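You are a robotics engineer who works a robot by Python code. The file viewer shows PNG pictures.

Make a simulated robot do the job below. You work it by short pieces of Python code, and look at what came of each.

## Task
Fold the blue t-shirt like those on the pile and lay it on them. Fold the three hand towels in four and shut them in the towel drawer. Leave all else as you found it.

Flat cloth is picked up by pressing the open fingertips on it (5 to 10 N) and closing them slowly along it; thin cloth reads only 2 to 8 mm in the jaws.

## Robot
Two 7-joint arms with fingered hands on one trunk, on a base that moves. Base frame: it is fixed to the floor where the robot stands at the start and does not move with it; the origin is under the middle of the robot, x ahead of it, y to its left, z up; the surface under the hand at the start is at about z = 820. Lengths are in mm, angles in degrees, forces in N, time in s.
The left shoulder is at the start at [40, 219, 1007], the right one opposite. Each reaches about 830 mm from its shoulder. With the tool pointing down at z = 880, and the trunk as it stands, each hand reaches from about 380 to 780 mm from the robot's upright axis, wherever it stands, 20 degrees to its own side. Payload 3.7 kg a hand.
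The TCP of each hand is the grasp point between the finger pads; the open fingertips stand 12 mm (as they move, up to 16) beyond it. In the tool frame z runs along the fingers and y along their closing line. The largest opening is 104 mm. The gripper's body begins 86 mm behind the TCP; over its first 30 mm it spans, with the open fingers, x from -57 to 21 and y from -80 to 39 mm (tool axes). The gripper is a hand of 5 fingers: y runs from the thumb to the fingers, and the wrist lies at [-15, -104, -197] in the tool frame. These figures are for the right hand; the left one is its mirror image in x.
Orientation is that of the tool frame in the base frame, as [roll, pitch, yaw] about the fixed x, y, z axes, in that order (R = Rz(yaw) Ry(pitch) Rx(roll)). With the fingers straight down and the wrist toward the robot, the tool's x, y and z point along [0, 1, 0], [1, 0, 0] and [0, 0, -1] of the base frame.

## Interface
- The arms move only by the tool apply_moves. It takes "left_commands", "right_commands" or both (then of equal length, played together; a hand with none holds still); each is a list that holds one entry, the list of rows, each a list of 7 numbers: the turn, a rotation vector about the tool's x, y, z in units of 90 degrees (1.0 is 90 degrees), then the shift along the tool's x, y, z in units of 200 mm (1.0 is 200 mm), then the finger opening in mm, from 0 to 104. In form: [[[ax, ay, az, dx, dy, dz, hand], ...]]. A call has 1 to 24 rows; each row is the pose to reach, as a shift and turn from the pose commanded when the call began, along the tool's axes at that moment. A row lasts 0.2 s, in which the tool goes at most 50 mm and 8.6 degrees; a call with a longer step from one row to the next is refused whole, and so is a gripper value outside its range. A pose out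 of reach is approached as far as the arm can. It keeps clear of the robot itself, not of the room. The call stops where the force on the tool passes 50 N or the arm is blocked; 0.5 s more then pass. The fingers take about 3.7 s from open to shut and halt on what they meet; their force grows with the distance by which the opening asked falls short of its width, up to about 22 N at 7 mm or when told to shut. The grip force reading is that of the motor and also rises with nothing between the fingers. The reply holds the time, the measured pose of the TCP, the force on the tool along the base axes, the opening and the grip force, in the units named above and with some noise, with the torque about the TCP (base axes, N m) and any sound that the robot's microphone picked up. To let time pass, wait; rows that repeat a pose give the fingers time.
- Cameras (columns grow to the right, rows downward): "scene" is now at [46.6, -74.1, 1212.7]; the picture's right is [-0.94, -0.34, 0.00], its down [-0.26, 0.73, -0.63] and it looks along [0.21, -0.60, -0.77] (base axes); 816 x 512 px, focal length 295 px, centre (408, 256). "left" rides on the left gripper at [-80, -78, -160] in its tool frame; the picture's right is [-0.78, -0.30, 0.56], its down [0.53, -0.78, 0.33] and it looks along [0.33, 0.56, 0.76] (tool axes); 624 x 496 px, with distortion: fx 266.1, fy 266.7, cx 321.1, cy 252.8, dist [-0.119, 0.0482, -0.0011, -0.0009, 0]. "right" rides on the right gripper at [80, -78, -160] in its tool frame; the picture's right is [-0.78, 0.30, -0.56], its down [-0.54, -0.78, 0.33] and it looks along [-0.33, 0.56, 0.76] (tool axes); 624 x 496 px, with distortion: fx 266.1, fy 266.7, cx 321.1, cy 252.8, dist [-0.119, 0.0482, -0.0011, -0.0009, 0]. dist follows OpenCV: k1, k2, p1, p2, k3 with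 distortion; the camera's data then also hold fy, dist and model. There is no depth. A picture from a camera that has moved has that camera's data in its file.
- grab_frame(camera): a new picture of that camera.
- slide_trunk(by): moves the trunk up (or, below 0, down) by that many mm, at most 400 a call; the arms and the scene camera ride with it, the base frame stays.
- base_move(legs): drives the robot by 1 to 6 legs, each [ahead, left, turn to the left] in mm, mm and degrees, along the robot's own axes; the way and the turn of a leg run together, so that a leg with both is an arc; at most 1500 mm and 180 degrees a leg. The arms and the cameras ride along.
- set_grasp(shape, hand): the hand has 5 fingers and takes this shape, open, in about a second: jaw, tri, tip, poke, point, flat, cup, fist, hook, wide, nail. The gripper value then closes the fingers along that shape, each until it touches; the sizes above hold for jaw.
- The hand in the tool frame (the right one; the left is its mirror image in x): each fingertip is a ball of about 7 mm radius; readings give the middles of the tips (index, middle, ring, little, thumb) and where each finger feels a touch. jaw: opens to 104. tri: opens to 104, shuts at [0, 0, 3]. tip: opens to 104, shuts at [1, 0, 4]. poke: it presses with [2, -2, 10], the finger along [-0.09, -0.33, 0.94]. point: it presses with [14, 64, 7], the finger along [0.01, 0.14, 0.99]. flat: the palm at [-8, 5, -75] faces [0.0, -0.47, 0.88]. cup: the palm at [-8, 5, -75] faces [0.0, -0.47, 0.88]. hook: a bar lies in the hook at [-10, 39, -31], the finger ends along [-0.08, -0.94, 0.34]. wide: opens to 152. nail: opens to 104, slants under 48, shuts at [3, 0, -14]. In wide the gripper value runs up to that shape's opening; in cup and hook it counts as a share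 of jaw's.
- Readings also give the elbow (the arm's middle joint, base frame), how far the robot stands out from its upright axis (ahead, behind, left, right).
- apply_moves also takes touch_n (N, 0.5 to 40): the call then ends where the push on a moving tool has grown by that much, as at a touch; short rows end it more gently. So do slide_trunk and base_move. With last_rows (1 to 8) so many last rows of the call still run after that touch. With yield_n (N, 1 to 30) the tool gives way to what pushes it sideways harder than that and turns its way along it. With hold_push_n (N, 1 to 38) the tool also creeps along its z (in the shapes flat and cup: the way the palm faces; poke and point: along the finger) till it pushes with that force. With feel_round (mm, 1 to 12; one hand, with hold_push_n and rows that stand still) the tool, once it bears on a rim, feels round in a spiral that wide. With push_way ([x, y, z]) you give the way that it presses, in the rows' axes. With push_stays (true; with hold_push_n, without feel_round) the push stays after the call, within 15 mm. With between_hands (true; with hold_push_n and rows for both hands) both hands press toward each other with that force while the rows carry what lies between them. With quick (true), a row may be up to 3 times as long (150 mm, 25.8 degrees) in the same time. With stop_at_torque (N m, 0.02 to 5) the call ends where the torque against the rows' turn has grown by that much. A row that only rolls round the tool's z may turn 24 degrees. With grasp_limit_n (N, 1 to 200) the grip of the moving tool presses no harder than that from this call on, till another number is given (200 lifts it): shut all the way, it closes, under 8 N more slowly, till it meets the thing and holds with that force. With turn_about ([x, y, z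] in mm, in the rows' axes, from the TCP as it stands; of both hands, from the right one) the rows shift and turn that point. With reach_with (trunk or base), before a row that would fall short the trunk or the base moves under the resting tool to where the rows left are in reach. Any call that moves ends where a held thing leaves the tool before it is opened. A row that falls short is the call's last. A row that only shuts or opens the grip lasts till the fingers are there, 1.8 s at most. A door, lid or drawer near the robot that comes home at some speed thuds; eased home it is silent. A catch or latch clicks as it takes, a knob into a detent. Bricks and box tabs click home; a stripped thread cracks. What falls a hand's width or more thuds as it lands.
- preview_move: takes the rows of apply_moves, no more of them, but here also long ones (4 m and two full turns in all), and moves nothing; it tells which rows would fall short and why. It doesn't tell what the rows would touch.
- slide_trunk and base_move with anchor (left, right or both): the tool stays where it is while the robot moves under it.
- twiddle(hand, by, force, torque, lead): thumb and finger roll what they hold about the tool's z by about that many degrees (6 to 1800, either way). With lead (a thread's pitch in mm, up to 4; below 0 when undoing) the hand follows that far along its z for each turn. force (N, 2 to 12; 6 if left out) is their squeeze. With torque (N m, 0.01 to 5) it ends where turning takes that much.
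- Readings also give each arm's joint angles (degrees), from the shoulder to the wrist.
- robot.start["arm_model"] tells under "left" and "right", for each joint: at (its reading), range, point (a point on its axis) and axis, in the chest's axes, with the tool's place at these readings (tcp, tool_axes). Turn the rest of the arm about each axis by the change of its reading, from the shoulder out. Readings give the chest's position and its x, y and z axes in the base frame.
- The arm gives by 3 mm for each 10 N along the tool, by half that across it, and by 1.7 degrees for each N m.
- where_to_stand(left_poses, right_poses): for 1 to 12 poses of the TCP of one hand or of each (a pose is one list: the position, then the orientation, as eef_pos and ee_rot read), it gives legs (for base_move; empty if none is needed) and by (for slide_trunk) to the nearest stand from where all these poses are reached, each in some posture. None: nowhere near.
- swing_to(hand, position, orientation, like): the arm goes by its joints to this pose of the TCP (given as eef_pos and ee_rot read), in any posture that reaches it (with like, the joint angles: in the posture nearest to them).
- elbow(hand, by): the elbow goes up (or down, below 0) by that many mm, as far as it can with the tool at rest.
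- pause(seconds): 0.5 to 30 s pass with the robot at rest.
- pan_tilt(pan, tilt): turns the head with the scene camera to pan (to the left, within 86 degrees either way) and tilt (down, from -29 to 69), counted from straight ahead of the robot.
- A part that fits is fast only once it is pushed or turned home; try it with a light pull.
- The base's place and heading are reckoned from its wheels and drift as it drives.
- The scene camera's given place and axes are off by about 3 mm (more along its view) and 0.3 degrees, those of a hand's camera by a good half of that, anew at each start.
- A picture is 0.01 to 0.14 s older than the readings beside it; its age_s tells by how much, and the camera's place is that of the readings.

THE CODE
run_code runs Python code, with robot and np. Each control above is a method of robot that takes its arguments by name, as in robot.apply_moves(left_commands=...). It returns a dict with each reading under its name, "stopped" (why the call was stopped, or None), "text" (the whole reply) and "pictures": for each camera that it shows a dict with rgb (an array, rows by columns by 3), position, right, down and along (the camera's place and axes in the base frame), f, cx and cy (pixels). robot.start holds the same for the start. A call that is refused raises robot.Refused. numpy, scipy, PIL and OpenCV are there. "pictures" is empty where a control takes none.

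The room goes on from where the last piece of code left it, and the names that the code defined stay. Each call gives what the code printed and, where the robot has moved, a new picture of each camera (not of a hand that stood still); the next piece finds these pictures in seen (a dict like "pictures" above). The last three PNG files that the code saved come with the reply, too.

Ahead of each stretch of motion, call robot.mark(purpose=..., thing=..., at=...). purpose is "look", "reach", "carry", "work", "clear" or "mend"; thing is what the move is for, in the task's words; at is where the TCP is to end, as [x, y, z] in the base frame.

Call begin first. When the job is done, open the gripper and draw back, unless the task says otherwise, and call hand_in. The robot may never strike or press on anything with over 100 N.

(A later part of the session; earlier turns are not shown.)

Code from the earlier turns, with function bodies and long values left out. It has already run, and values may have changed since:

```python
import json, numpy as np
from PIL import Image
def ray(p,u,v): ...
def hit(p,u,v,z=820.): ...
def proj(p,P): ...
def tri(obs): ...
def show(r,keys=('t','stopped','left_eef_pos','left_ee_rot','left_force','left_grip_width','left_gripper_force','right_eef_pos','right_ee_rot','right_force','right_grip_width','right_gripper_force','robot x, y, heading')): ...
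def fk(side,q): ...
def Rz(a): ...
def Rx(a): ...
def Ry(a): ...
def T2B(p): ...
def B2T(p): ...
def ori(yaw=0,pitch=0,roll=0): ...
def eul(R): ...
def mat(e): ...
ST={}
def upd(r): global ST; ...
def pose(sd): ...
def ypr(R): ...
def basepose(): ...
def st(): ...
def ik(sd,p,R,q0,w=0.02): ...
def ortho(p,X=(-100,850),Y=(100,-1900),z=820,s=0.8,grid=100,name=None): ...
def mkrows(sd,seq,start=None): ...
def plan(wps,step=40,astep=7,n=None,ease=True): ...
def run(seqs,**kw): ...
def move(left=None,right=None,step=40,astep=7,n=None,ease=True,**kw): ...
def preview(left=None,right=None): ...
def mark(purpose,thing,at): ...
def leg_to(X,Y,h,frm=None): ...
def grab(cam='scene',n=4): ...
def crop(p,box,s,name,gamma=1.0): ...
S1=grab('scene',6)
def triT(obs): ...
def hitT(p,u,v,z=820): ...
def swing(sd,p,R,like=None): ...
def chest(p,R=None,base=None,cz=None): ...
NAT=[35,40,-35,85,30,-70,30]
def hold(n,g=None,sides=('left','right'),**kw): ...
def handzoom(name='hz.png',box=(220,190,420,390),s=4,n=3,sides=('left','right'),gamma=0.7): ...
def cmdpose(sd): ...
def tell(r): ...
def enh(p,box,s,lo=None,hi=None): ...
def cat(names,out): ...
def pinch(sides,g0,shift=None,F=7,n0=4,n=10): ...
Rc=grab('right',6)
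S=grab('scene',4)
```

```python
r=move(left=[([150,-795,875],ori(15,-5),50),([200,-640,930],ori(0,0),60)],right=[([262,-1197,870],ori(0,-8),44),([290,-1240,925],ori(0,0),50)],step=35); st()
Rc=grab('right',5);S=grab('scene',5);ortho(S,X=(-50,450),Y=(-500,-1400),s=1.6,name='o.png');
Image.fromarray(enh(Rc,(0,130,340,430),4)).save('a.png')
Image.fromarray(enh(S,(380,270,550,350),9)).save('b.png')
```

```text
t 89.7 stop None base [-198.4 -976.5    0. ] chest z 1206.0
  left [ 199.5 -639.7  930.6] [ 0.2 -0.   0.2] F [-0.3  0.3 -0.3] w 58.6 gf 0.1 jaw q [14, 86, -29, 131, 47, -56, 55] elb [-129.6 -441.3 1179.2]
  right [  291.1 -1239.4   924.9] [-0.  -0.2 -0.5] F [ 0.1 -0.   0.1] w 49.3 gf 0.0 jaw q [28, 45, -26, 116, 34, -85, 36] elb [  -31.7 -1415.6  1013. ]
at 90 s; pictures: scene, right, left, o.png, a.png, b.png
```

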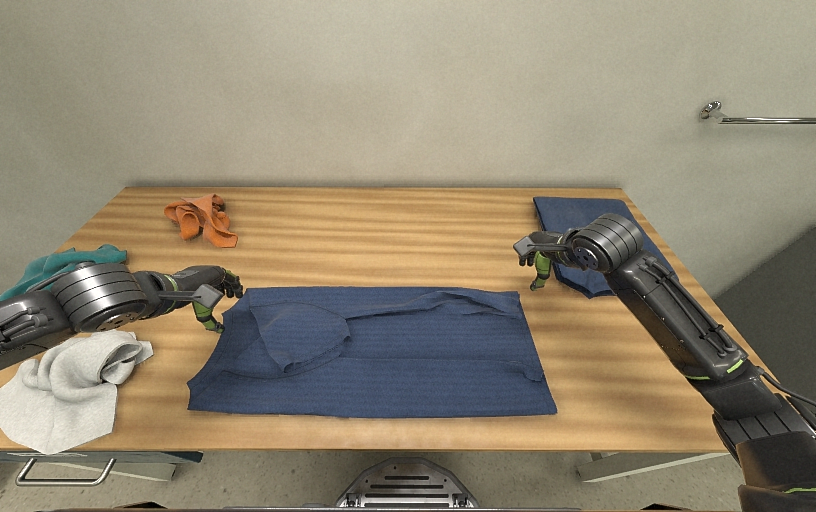

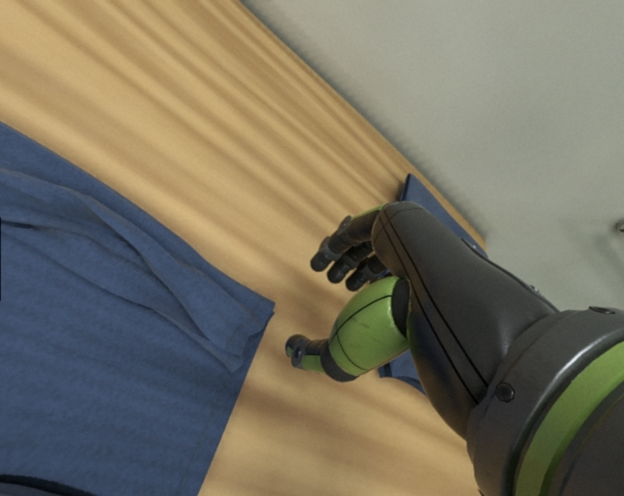

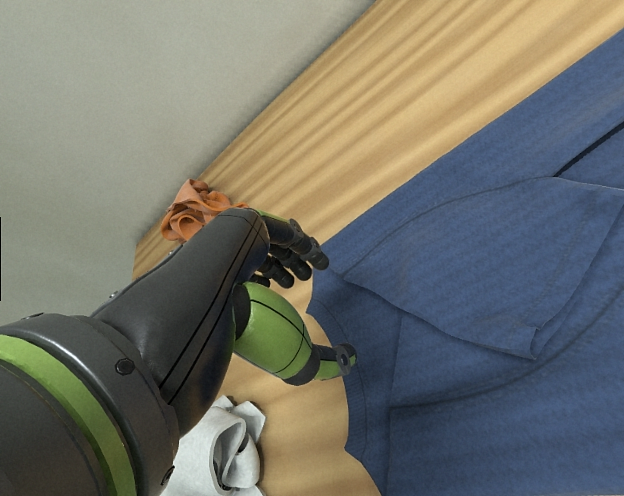

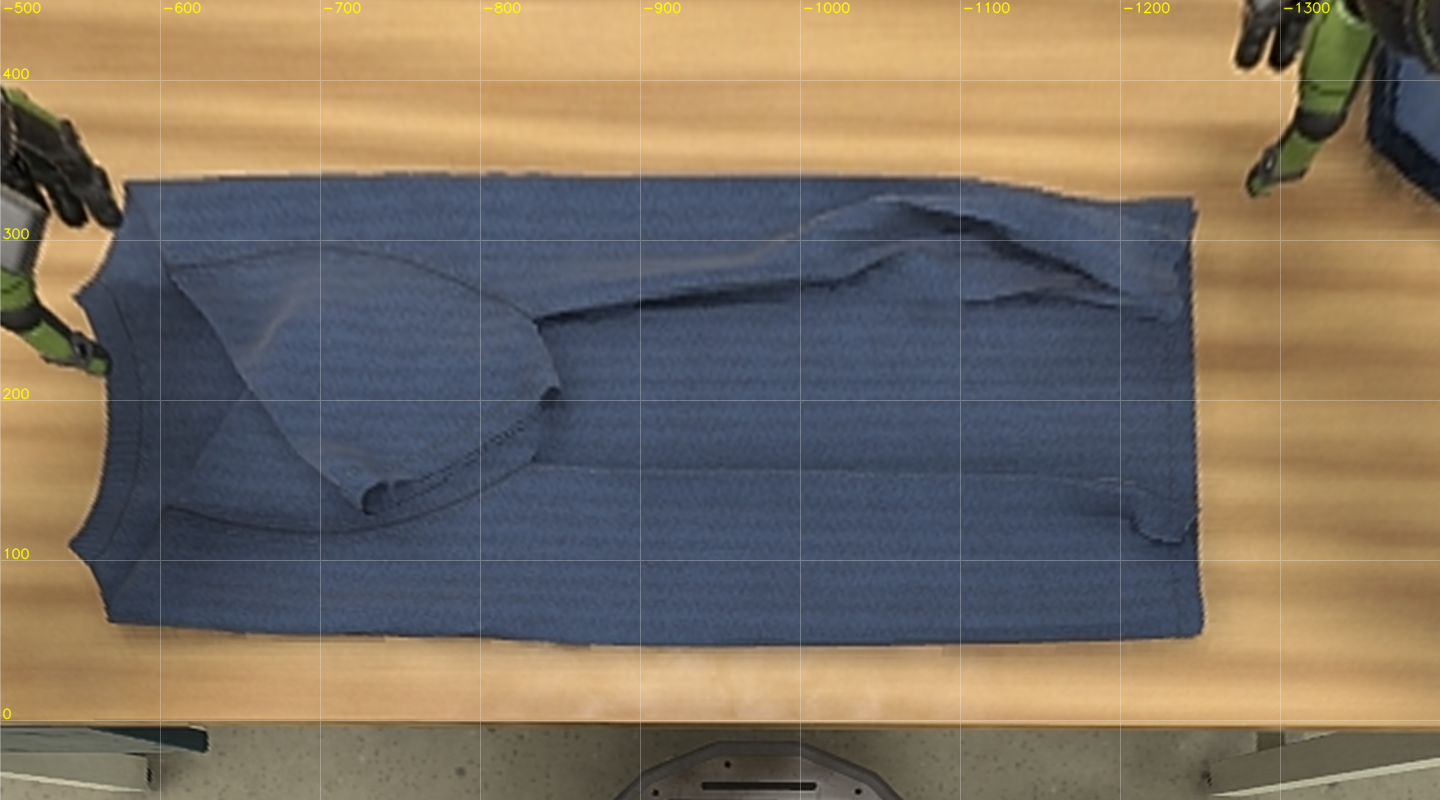

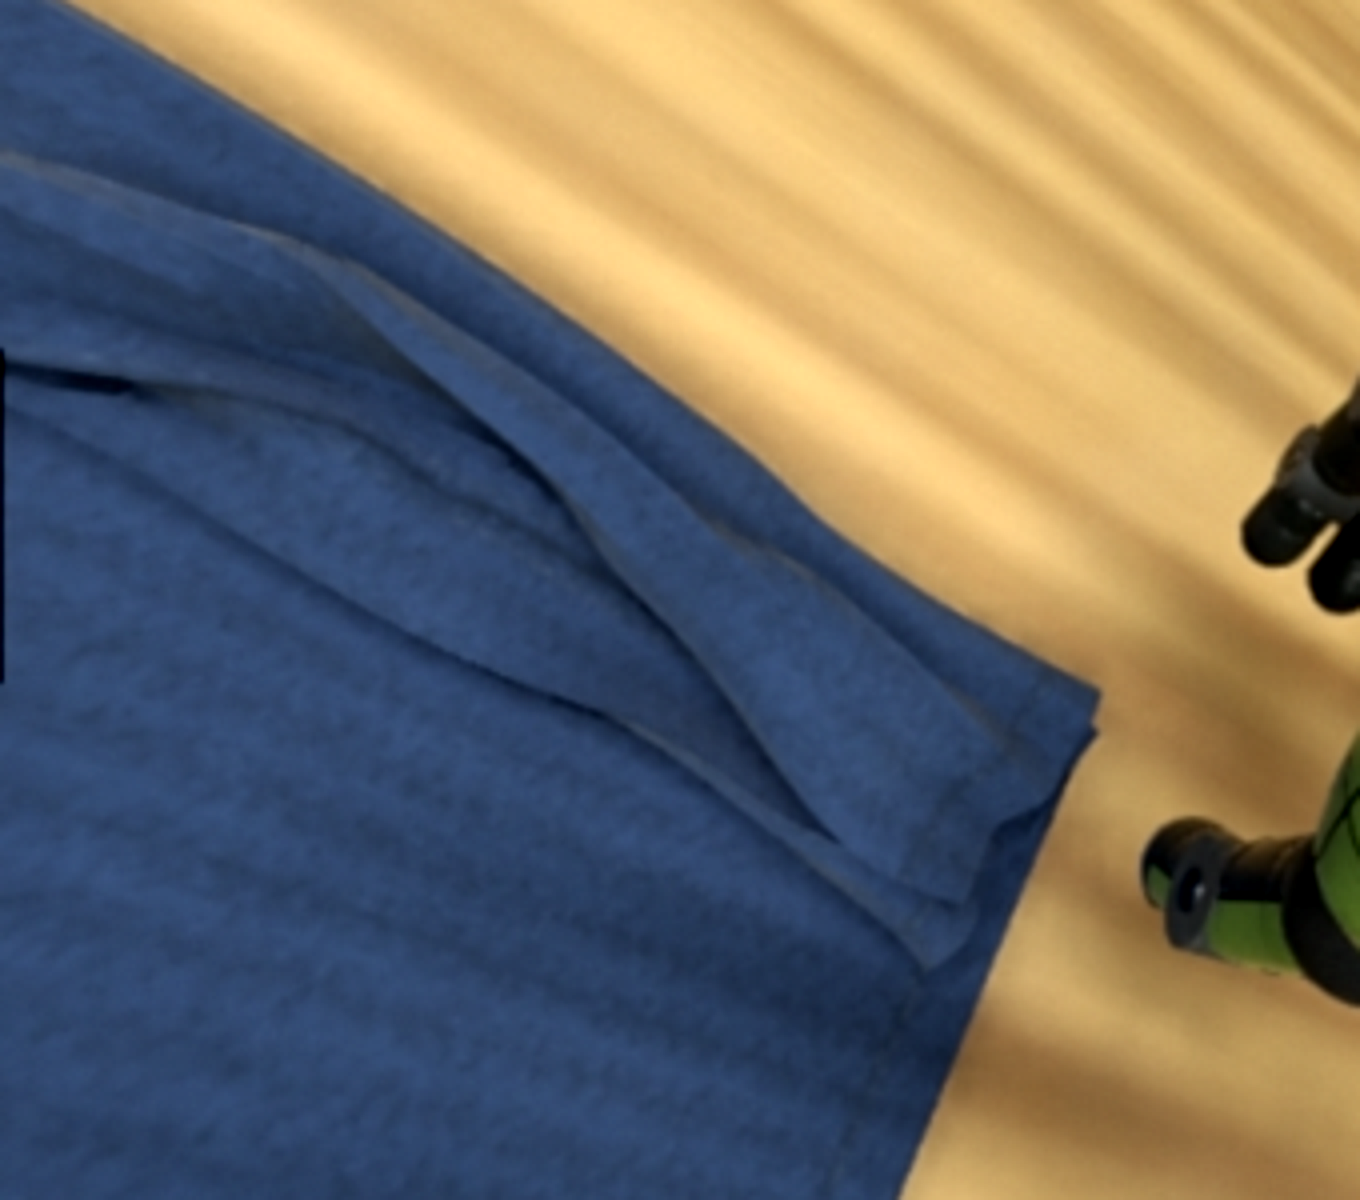

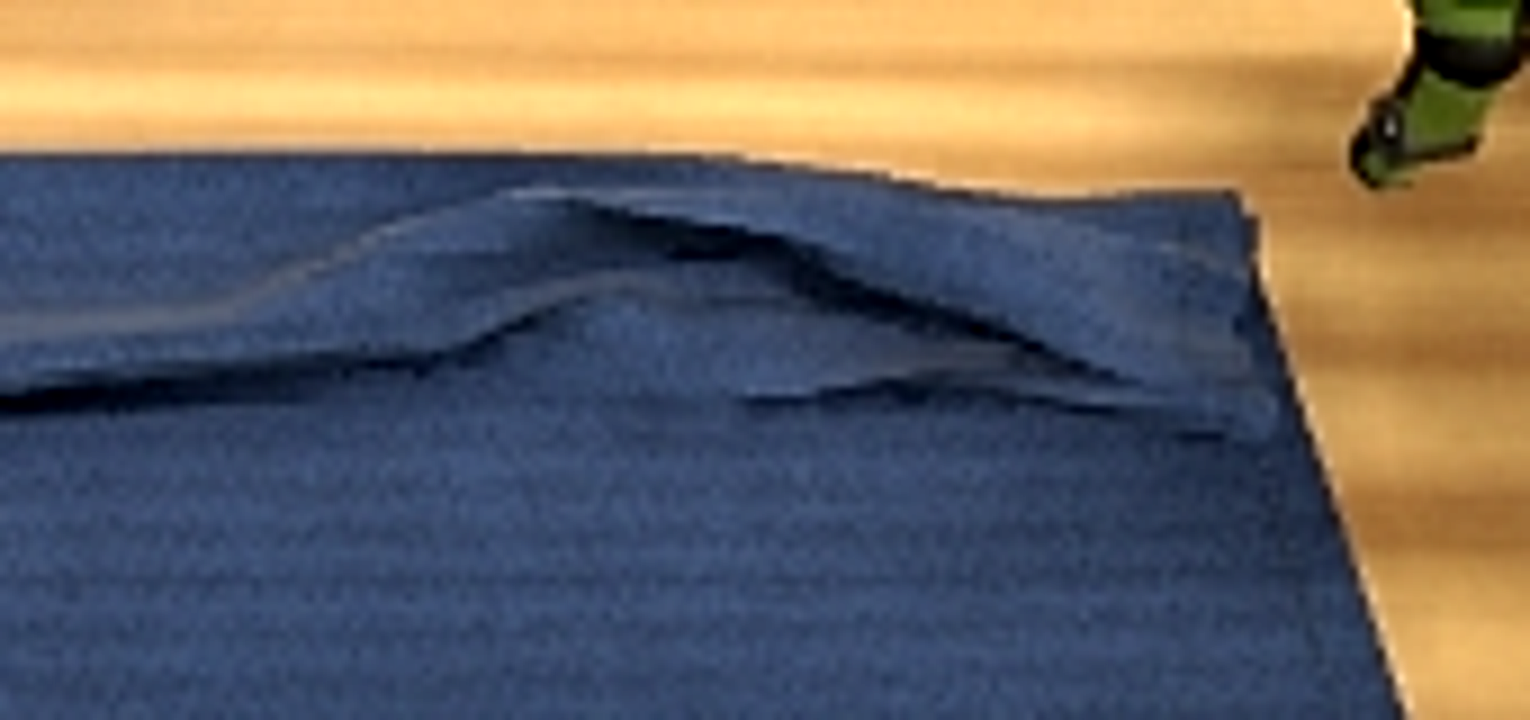

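```python
crop(S1,(520,320,760,440),6,'a.png',0.8)
for uv in [(558,417),(567,421),(575,415),(190,420),(197,416)]: print(uv,hitT(S1,*uv,0))
print('base rim',[hitT(S1,*uv,150)-np.array([-401,-992.5,0]) for uv in [(408,458),(422,458),(445,468),(468,486),(480,505)]])
print(hitT(S1,745,381,0),hitT(S1,816,360,0))
def reach(sd,p,R,base,cz=1206,q0=None):
    q,e,ea=ik(sd,*chest(p,R,base,cz),q0 or NAT,w=0.05); el=fk(sd,q)[2][3]
    return np.round(q).astype(int).tolist(),round(e,1),round(ea,1),el.round()
for base in [(-215,-990,45),(-215,-940,40),(-215,-900,35)]:
    print(base)
    for sd,p,R in [('left',[85,-600,836],ori(85)),('right',[300,-600,832],ori(95)),('left',[85,-700,960],ori(85,15)),('right',[300,-700,960],ori(95,15))]:
        print('  ',sd,p,reach(sd,p,R,base))
for base in [(-215,-1380,45),(-215,-1350,35),(-230,-1400,35)]:
    print(base)
    for sd,p,R in [('left',[85,-1190,850],ori(85,10)),('right',[300,-1190,850],ori(95,10)),('left',[85,-1260,850],ori(85,0)),('right',[300,-1260,850],ori(95,0))]:
        print('  ',sd,p,reach(sd,p,R,base))
```

```text
(558, 417) [   34.1 -1642.5     0. ]
(567, 421) [   18.5 -1675.8    -0. ]
(575, 415) [   41.8 -1719.1     0. ]
(190, 420) [ 26.6 -55.6   0. ]
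(197, 416) [ 42.1 -78.3   0. ]
base rim [array([269. ,  -0.3, 150. ]), array([268.8, -50.3, 150. ]), array([ 239.5, -129.8,  150. ]), array([ 189.4, -203.5,  150. ]), array([ 140. , -236.1,  150. ])]
[  183.5 -2568.4     0. ] [  282.7 -2993.2     0. ]
(-215, -990, 45)
   left [85, -600, 836] ([33, 4, -49, 92, -11, -108, 80], np.float64(0.0), np.float64(0.0), array([ 223.,  228., -259.]))
   right [300, -600, 832] ([54, 10, -36, 48, 55, -61, -37], np.float64(0.1), np.float64(0.0), array([ 302., -260., -172.]))
   left [85, -700, 960] ([18, -21, -47, 105, -60, -113, 55], np.float64(10.8), np.float64(1.2), array([ 141.,   93., -272.]))
   right [300, -700, 960] ([41, 34, -27, 91, 69, -66, -25], np.float64(0.0), np.float64(0.0), array([ 229., -388., -188.]))
(-215, -940, 40)
   left [85, -600, 836] ([24, 0, -44, 99, -22, -113, 77], np.float64(0.1), np.float64(0.0), array([ 183.,  207., -283.]))
   right [300, -600, 832] ([51, 12, -38, 56, 56, -64, -36], np.float64(0.1), np.float64(0.0), array([ 291., -269., -186.]))
   left [85, -700, 960] ([11, -21, -50, 108, -67, -113, 57], np.float64(26.3), np.float64(2.9), array([ 105.,   93., -283.]))
   right [300, -700, 960] ([40, 34, -27, 94, 72, -68, -28], np.float64(0.0), np.float64(0.0), array([ 224., -388., -193.]))
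(-215, -900, 35)
   left [85, -600, 836] ([15, -7, -37, 104, -36, -113, 71], np.float64(0.1), np.float64(0.0), array([ 135.,  172., -299.]))
   right [300, -600, 832] ([49, 11, -40, 60, 57, -66, -37], np.float64(0.1), np.float64(0.0), array([ 287., -267., -192.]))
   left [85, -700, 960] ([5, -21, -51, 111, -73, -113, 60], np.float64(38.6), np.float64(4.2), array([  77.,   92., -288.]))
   right [300, -700, 960] ([40, 33, -26, 94, 74, -71, -31], np.float64(0.0), np.float64(0.0), array([ 227., -381., -197.]))
(-215, -1380, 45)
   left [85, -1190, 850] ([9, -21, -59, 91, -54, -113, 78], np.float64(4.6), np.float64(0.5), array([  96.,   91., -284.]))
   right [300, -1190, 850] ([22, 44, -23, 95, 73, -58, -35], np.float64(0.1), np.float64(0.0), array([ 143., -432., -209.]))
   left [85, -1260, 850] ([4, -21, -62, 94, -47, -113, 83], np.float64(30.8), np.float64(3.4), array([  71.,   90., -288.]))
   right [300, -1260, 850] ([18, 54, -23, 102, 74, -63, -30], np.float64(0.0), np.float64(0.0), array([ 118., -468., -178.]))
(-215, -1350, 35)
   left [85, -1190, 850] ([3, -21, -54, 96, -63, -113, 79], np.float64(10.6), np.float64(1.2), array([  65.,   92., -289.]))
   right [300, -1190, 850] ([29, 35, -28, 89, 73, -64, -41], np.float64(0.0), np.float64(0.0), array([ 186., -391., -221.]))
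   left [85, -1260, 850] ([-1, -21, -57, 97, -54, -113, 85], np.float64(36.9), np.float64(4.2), array([  46.,   91., -290.]))
   right [300, -1260, 850] ([28, 44, -29, 96, 72, -70, -36], np.float64(0.0), np.float64(0.0), array([ 165., -431., -198.]))
(-230, -1400, 35)
   left [85, -1190, 850] ([9, -19, -49, 95, -58, -113, 76], np.float64(0.1), np.float64(0.0), array([ 100.,  102., -288.]))
   right [300, -1190, 850] ([37, 27, -31, 79, 70, -64, -43], np.float64(0.1), np.float64(0.0), array([ 224., -354., -219.]))
   left [85, -1260, 850] ([5, -21, -51, 97, -51, -113, 81], np.float64(23.3), np.float64(2.7), array([  77.,   92., -288.]))
   right [300, -1260, 850] ([35, 36, -33, 87, 69, -71, -37], np.float64(0.0), np.float64(0.0), array([ 206., -395., -203.]))
at 90 s; pictures: a.png
```

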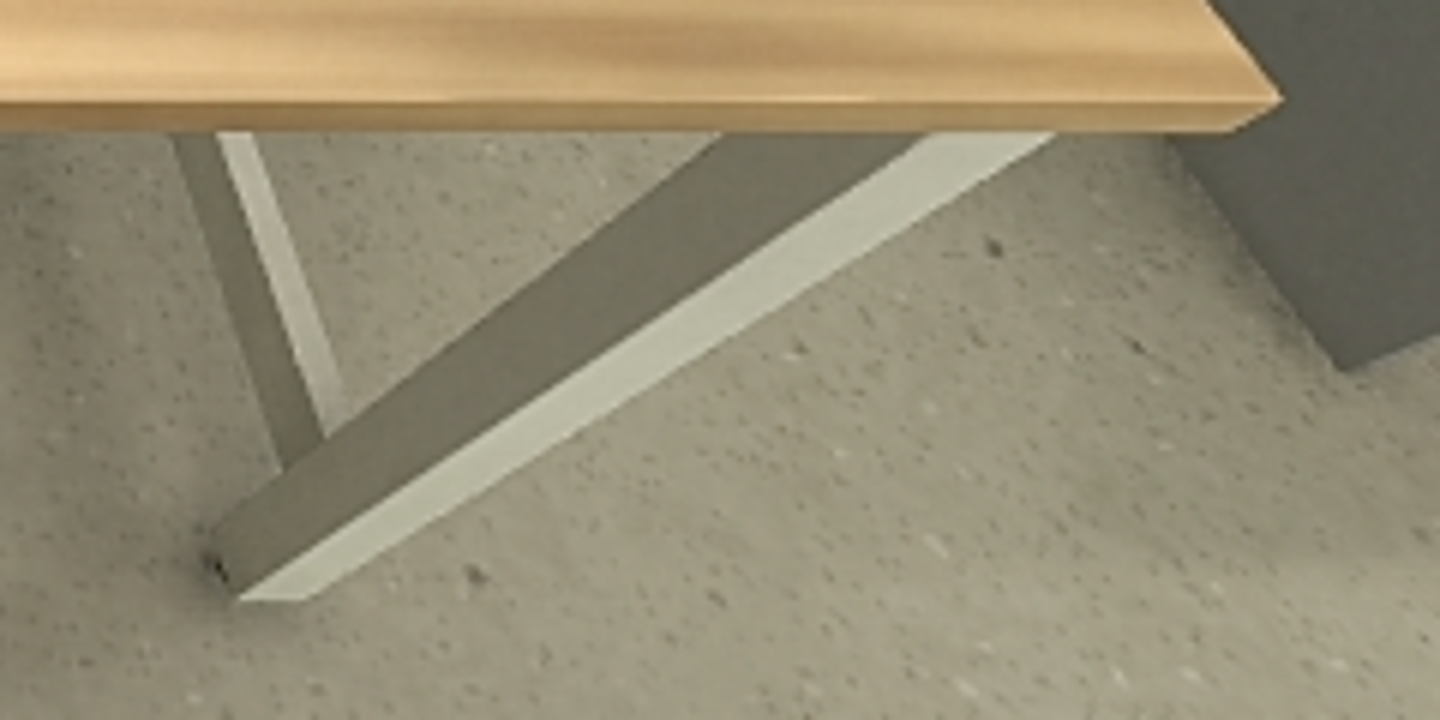

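```python
for base,L in [((-245,-690,0),[('left',[82,-607,838],ori(-90)),('right',[297,-615,834],ori(90)),('left',[82,-690,960],ori(-90,-10)),('right',[297,-700,960],ori(90,10))]),
               ((-245,-1130,0),[('left',[82,-1130,960],ori(-90,-10)),('right',[297,-1140,960],ori(90,10)),('left',[82,-1190,860],ori(-90,-15)),('right',[297,-1195,860],ori(90,20)),('left',[82,-1290,850],ori(-90,0)),('right',[297,-1290,850],ori(90,0))])]:
    print(base)
    for sd,p,R in L: print('  ',sd,p,reach(sd,p,R,base))
mark('work','blue t-shirt',[215,-1065,844])
r=move(right=[([300,-1075,885],ori(0,-8),44),([300,-1062,845],ori(0,-10),44)],step=35)
r=move(right=[([215,-1062,844],ori(0,-10),44)],step=12); st()
r=move(right=[([205,-1055,880],ori(10,-5),50),([297,-920,915],ori(70,0),62)],left=[([170,-680,930],ori(-25),60),([82,-800,915],ori(-80),62)],step=40); st()
S=grab('scene',4);ortho(S,X=(-50,450),Y=(-500,-1400),s=1.6,name='o.png');
```

```text
(-245, -690, 0)
   left [82, -607, 838] ([27, 41, -48, 118, 69, -71, -36], np.float64(0.0), np.float64(0.0), array([ 165.,  417., -216.]))
   right [297, -615, 834] ([53, -6, -39, 46, 60, -75, -62], np.float64(0.2), np.float64(0.0), array([ 301., -174., -174.]))
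   left [82, -690, 960] ([50, 20, -54, 120, 68, -96, -8], np.float64(0.0), np.float64(0.0), array([ 281.,  313., -184.]))
   right [297, -700, 960] ([54, 10, -31, 68, 74, -88, -56], np.float64(0.1), np.float64(0.0), array([ 305., -261., -168.]))
(-245, -1130, 0)
   left [82, -1130, 960] ([50, 20, -54, 120, 68, -96, -8], np.float64(0.0), np.float64(0.0), array([ 281.,  313., -184.]))
   right [297, -1140, 960] ([54, 10, -31, 68, 74, -88, -56], np.float64(0.1), np.float64(0.0), array([ 305., -261., -168.]))
   left [82, -1190, 860] ([44, 10, -66, 105, 52, -89, -12], np.float64(0.0), np.float64(0.0), array([ 266.,  258., -219.]))
   right [297, -1195, 860] ([43, 12, -21, 58, 79, -85, -79], np.float64(0.1), np.float64(0.0), array([ 267., -277., -212.]))
   left [82, -1290, 850] ([41, 2, -66, 96, 50, -72, -16], np.float64(0.0), np.float64(0.0), array([ 253.,  213., -235.]))
   right [297, -1290, 850] ([47, 21, -30, 62, 72, -89, -73], np.float64(0.1), np.float64(0.0), array([ 271., -325., -188.]))
t 94.1 stop None base [-198.4 -976.5    0. ] chest z 1206.0
  left [ 198.8 -639.3  930. ] [0.3 0.1 0.1] F [-0.1 -0.  -0.1] w 58.6 gf 0.1 jaw q [14, 86, -29, 131, 46, -56, 55] elb [-129.2 -442.3 1178.2]
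  right [  215.  -1062.8   844.9] [ -0.1 -10.1   0.1] F [0.5 0.2 0.7] w 44.6 gf 0.1 jaw q [28, 23, -47, 117, 16, -99, 52] elb [   -5.7 -1306.    949.1]
t 98.0 stop None base [-198.4 -976.5    0. ] chest z 1205.5
  left [  82.5 -799.5  915.4] [-80.3  -0.1   0.2] F [-0.1 -0.   0.1] w 60.1 gf 0.0 jaw q [21, 71, -37, 138, 83, -60, -28] elb [ -99.4 -462.  1105. ]
  right [ 296.3 -919.1  914.3] [70.2  0.1  0.1] F [ 0.1 -0.2  0. ] w 61.7 gf 0.1 jaw q [52, 11, -52, 87, 58, -75, -15] elb [   99.2 -1242.8  1022. ]
at 98 s; pictures: scene, right, left, o.png
```

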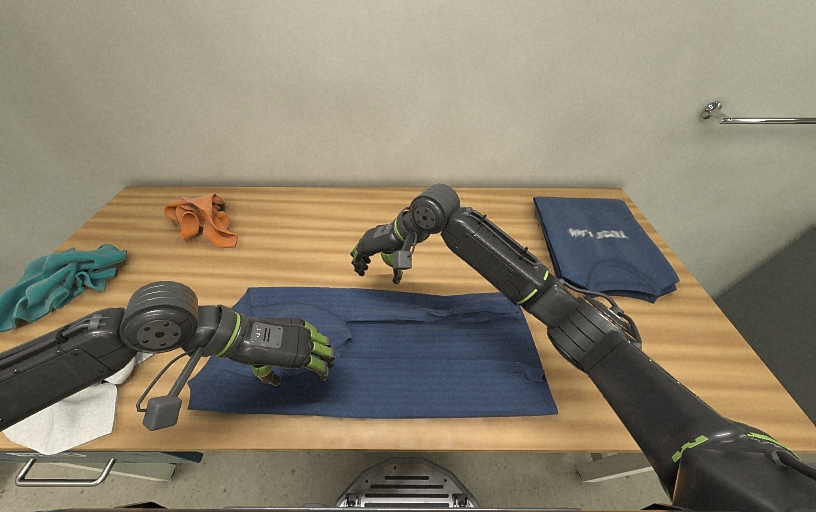

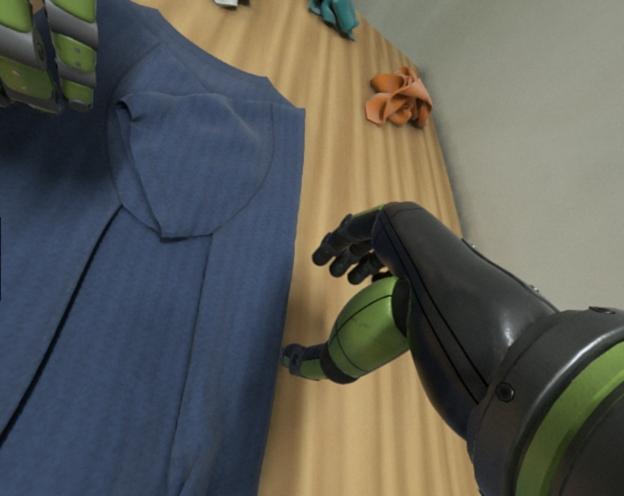

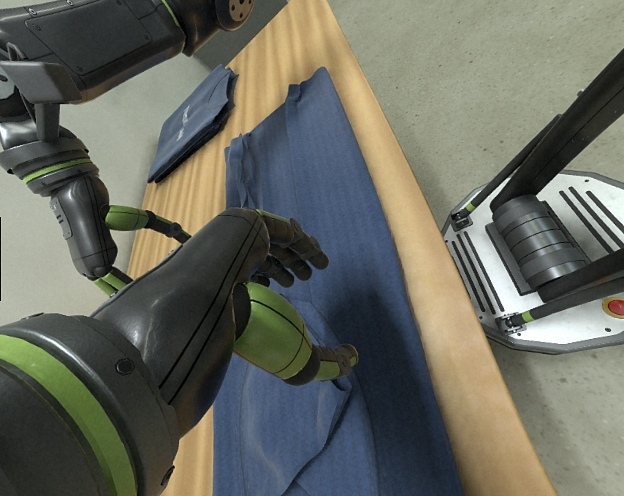

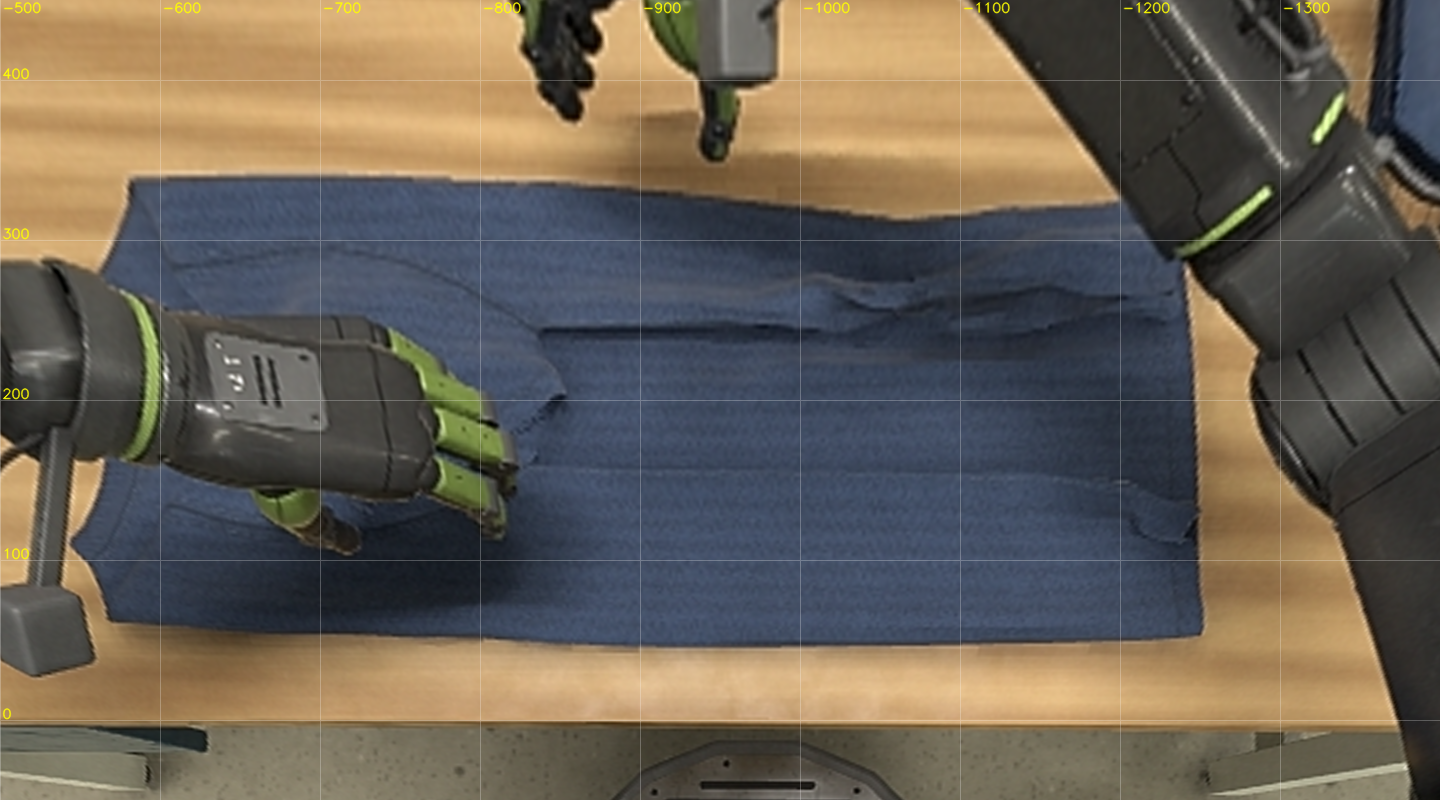

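```python
mark('reach','blue t-shirt',[82,-620,838])
r=upd(robot.base_move(legs=[leg_to(-240,-710,0)])); tell(r)
r=move(left=[([84,-612,880],ori(-90),62)],right=[([297,-622,878],ori(90),62)],n=6); st()
Lc=grab('left',3);Rc=grab('right',3);S=grab('scene',3)
ortho(Lc,X=(0,250),Y=(-500,-760),z=826,s=2.8,grid=50,name='a.png');ortho(Rc,X=(150,400),Y=(-500,-760),z=822,s=2.8,grid=50,name='b.png')
cat(['a.png','b.png'],'ab.png')
ortho(S,X=(-50,450),Y=(-400,-1300),s=1.6,name='o.png');
```

```text
t 102.2 stop None base [-235.4 -711.4   -0.1] chest z 1205.5
  left [  84.4 -612.3  880.5] [-89.8  -0.3  -0.1] F [-0.2  0.1  0. ] w 60.1 gf 0.1 jaw q [32, 47, -48, 125, 75, -72, -31] elb [ -64.  -272.2 1019. ]
  right [ 296.7 -622.6  878.5] [90.  -0.1  0.1] F [-0.1 -0.2  0.3] w 61.7 gf 0.1 jaw q [59, -1, -53, 55, 71, -73, -51] elb [  81.2 -911.3 1053.9]
at 102 s; pictures: scene, right, left, ab.png, o.png
```

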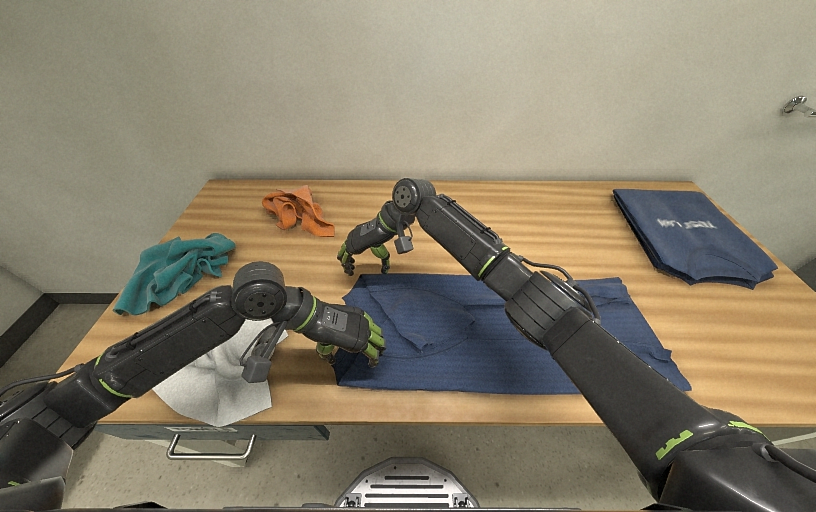

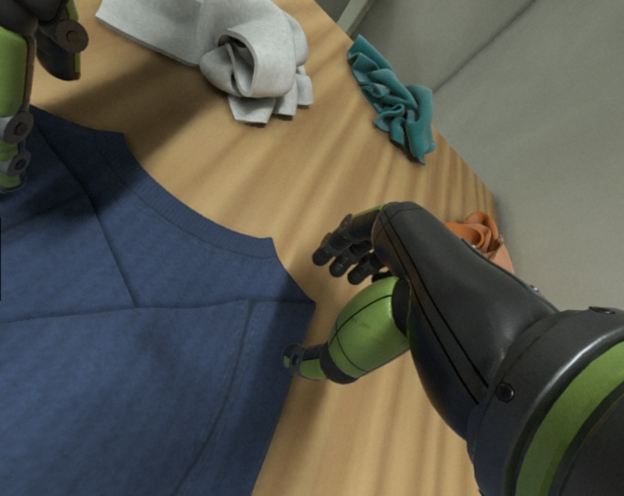

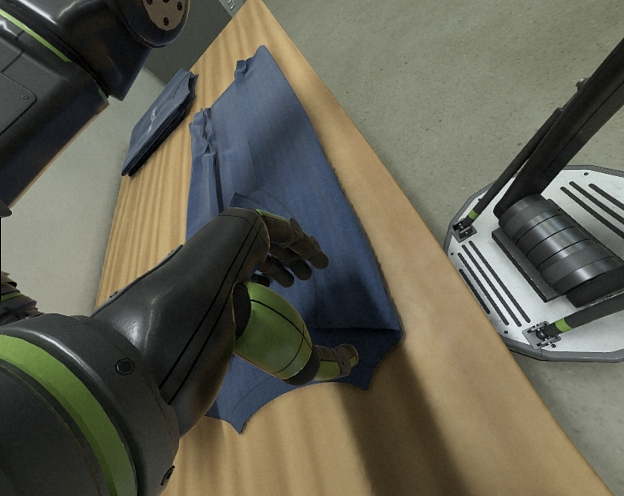

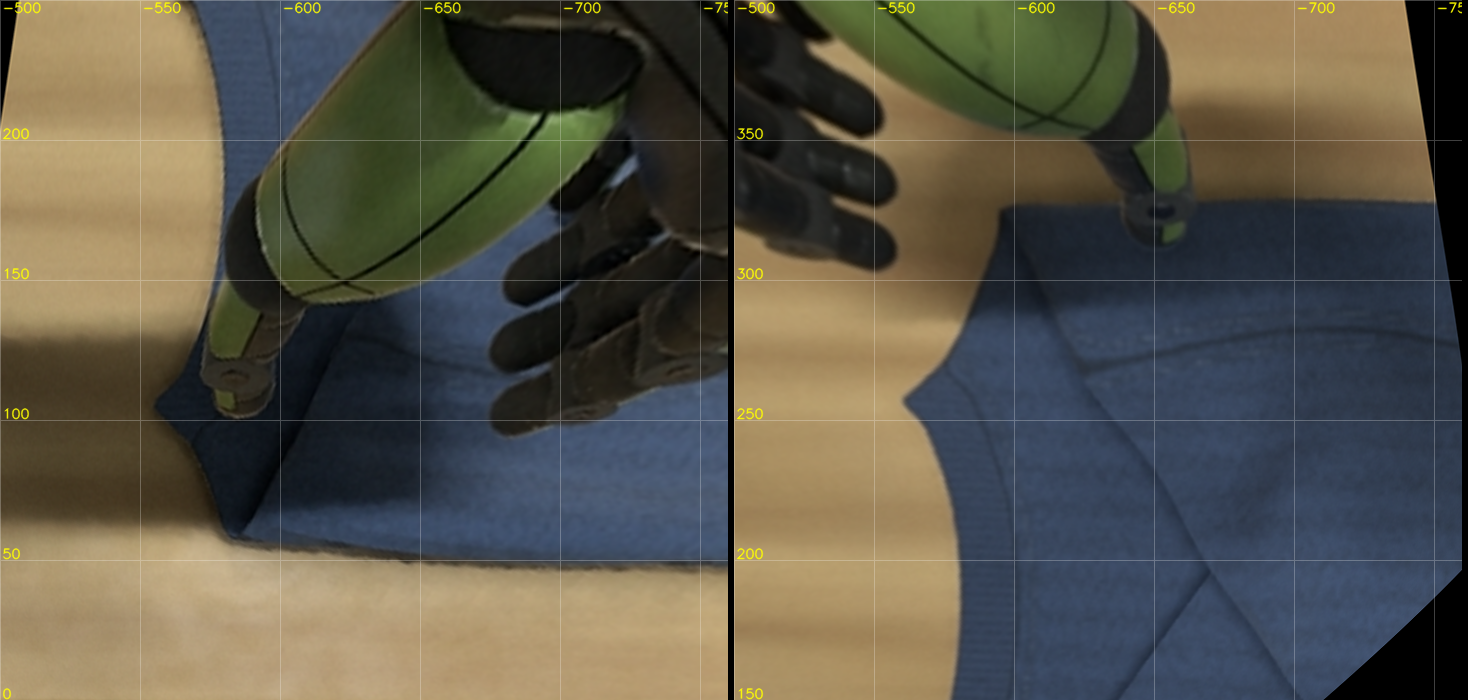

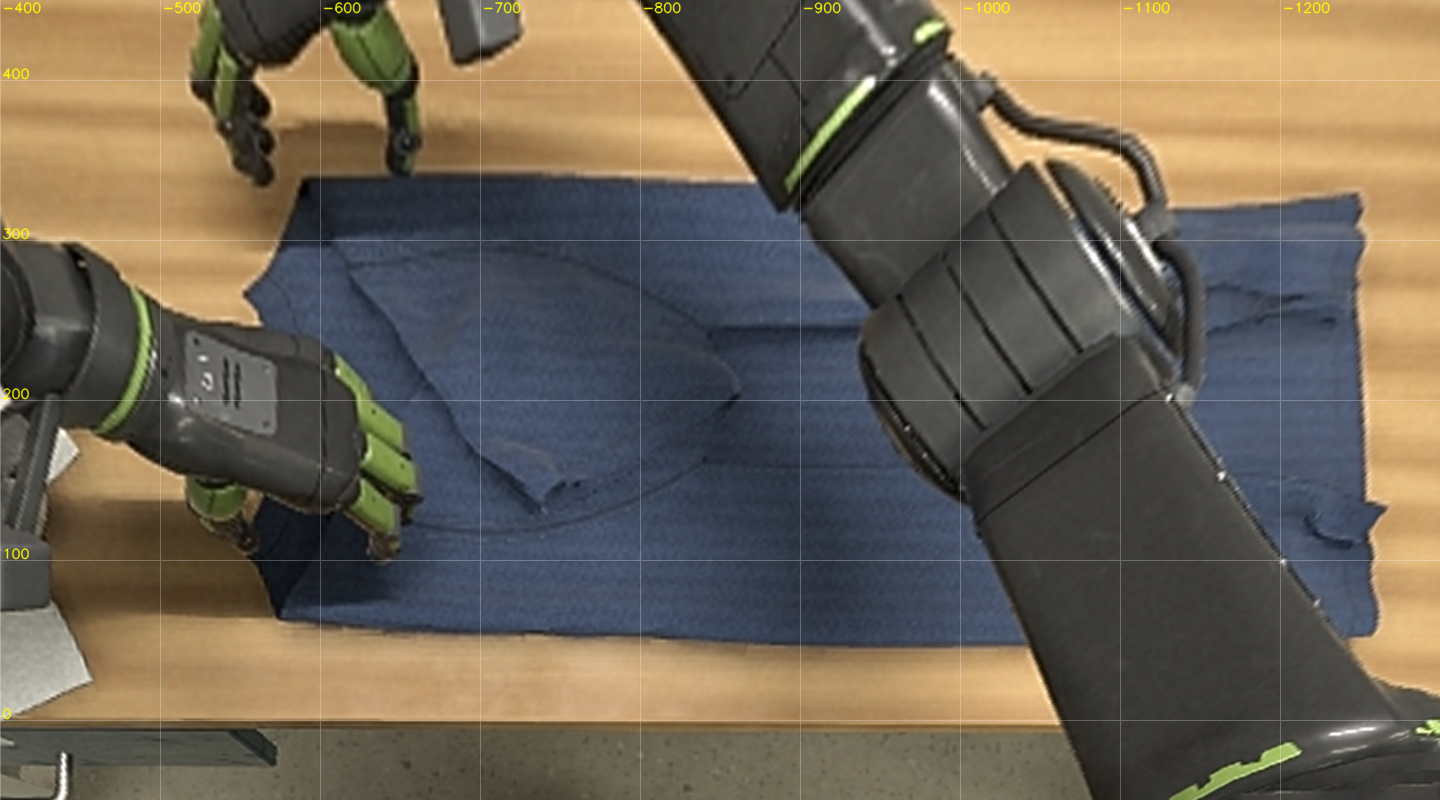

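```python
r=move(left=[([81,-626,845],ori(-90,1.5),62)],right=[([297,-640,841],ori(90,-1.5),62)],n=3)
r=pinch(('left','right'),62,shift=0,n=14,n0=4,F=8); st()
print(ST['left_fingertips'],ST['right_fingertips'])
handzoom()
```

```text
pressed [('left', array([  81. , -628.1,  835.9]), [-0.3, 0.3, 8.8]), ('right', array([ 297.9, -640.2,  830.6]), [0.4, -1.1, 7.5])]
t 114.6 stop None base [-235.4 -711.4   -0.2] chest z 1205.6
  left [  81.3 -629.5  836.5] [-90.2   2.3   0.3] F [ 1.9 -1.5  9.3] w 9.0 gf 22.3 jaw q [27, 44, -51, 120, 71, -66, -37] elb [ -77.7 -282.8 1000. ]
  right [ 297.9 -639.8  829.3] [90.  -0.8 -0.4] F [-0.6 -1.1  9. ] w 12.1 gf 22.1 jaw q [56, -1, -53, 50, 70, -70, -57] elb [  71.6 -912.2 1036.7]
[[-6.3, 11.9, 3.9], [11.2, 11.1, 2.6], [27.9, 8.2, 0.7], [42.7, 7.6, -12.2], [-0.4, -6.6, 0.9]] [[6.8, 12.7, 2.8], [-10.6, 13.3, 2.8], [-28.1, 10.7, 0.1], [-43.4, 11.3, -11.4], [2.0, -3.3, 0.1]]
at 115 s; pictures: scene, right, left, hz.png
```

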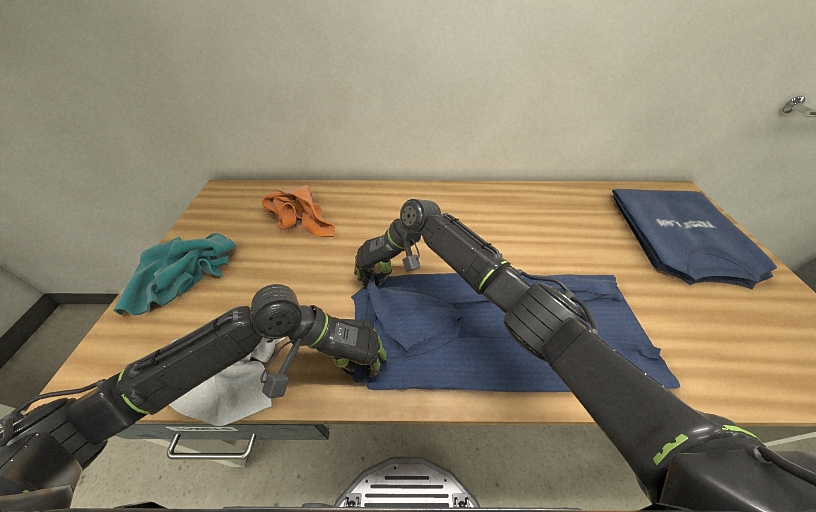

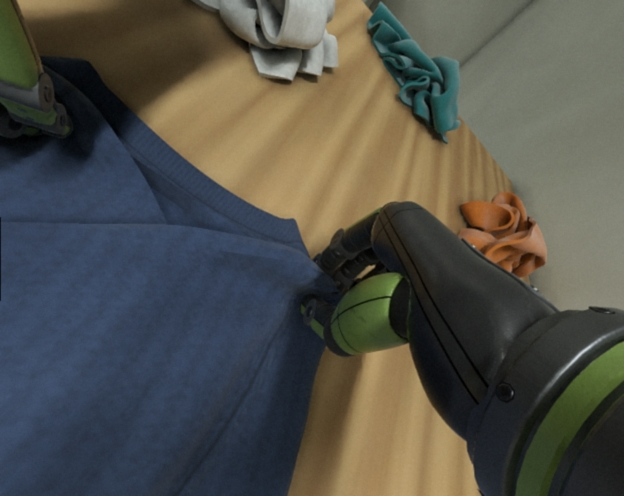

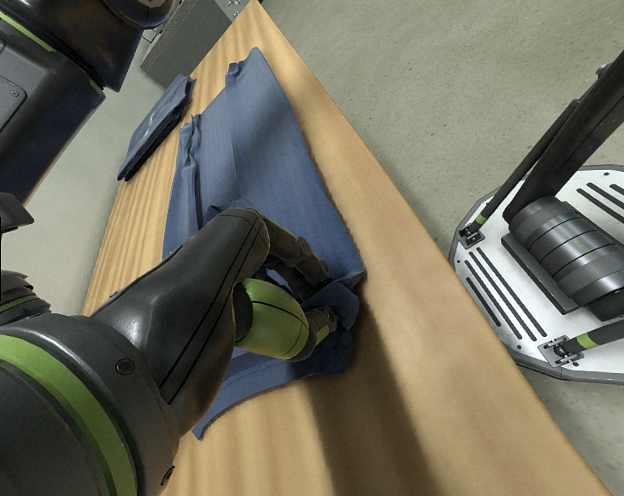

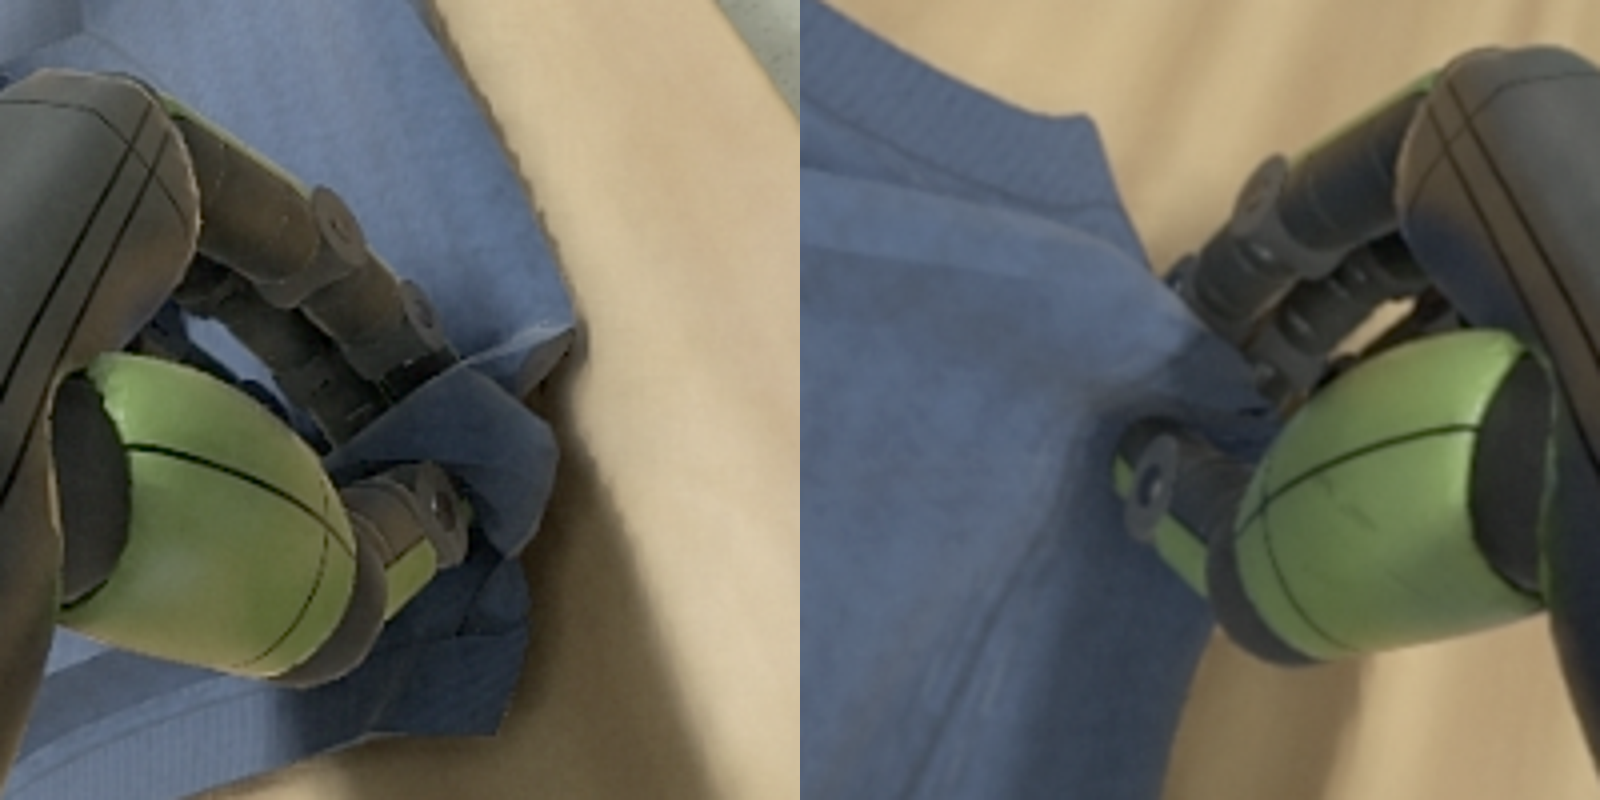

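```python
mark('work','blue t-shirt',[82,-1130,862])
r=move(left=[([81,-636,885],ori(-90,-3),0),([81,-672,960],ori(-90,-10),0)],right=[([299,-646,880],ori(90,3),0),([299,-682,956],ori(90,10),0)],step=25); st()
b=basepose()
r=upd(robot.base_move(legs=[leg_to(b[0],b[1]-400,0)])); tell(r); st()
S=grab('scene',3);ortho(S,X=(-50,450),Y=(-600,-1500),s=1.6,name='o.png');
```

```text
t 116.8 stop None base [-235.4 -711.4   -0.1] chest z 1205.7
  left [  81.3 -670.9  957.5] [-90.  -10.5  -0.1] F [ 0.4  0.1 -0.7] w 3.1 gf 21.7 jaw q [50, 29, -54, 126, 72, -94, -9] elb [  30.7 -354.4 1032.9]
  right [ 298.6 -682.1  954.1] [90.   9.3  0.3] F [-0.2 -0.2 -0.2] w 8.7 gf 22.5 jaw q [58, 10, -43, 69, 79, -80, -50] elb [  76.7 -974.  1050.1]
t 119.7 stop None base [ -233.2 -1107.6     0.3] chest z 1205.7
  left [   82.3 -1066.    957.2] [-89.8 -10.4  -0.2] F [ 0.4  0.2 -0.4] w 3.1 gf 21.8 jaw q [50, 29, -54, 126, 72, -94, -9] elb [  29.8 -750.2 1033.2]
  right [  299.7 -1076.5   954.1] [90.1  9.5  0.3] F [-0.6  0.1 -0.1] w 8.7 gf 22.6 jaw q [58, 10, -43, 69, 79, -80, -51] elb [   78.8 -1369.5  1050.1]
at 120 s; pictures: scene, right, left, o.png
```

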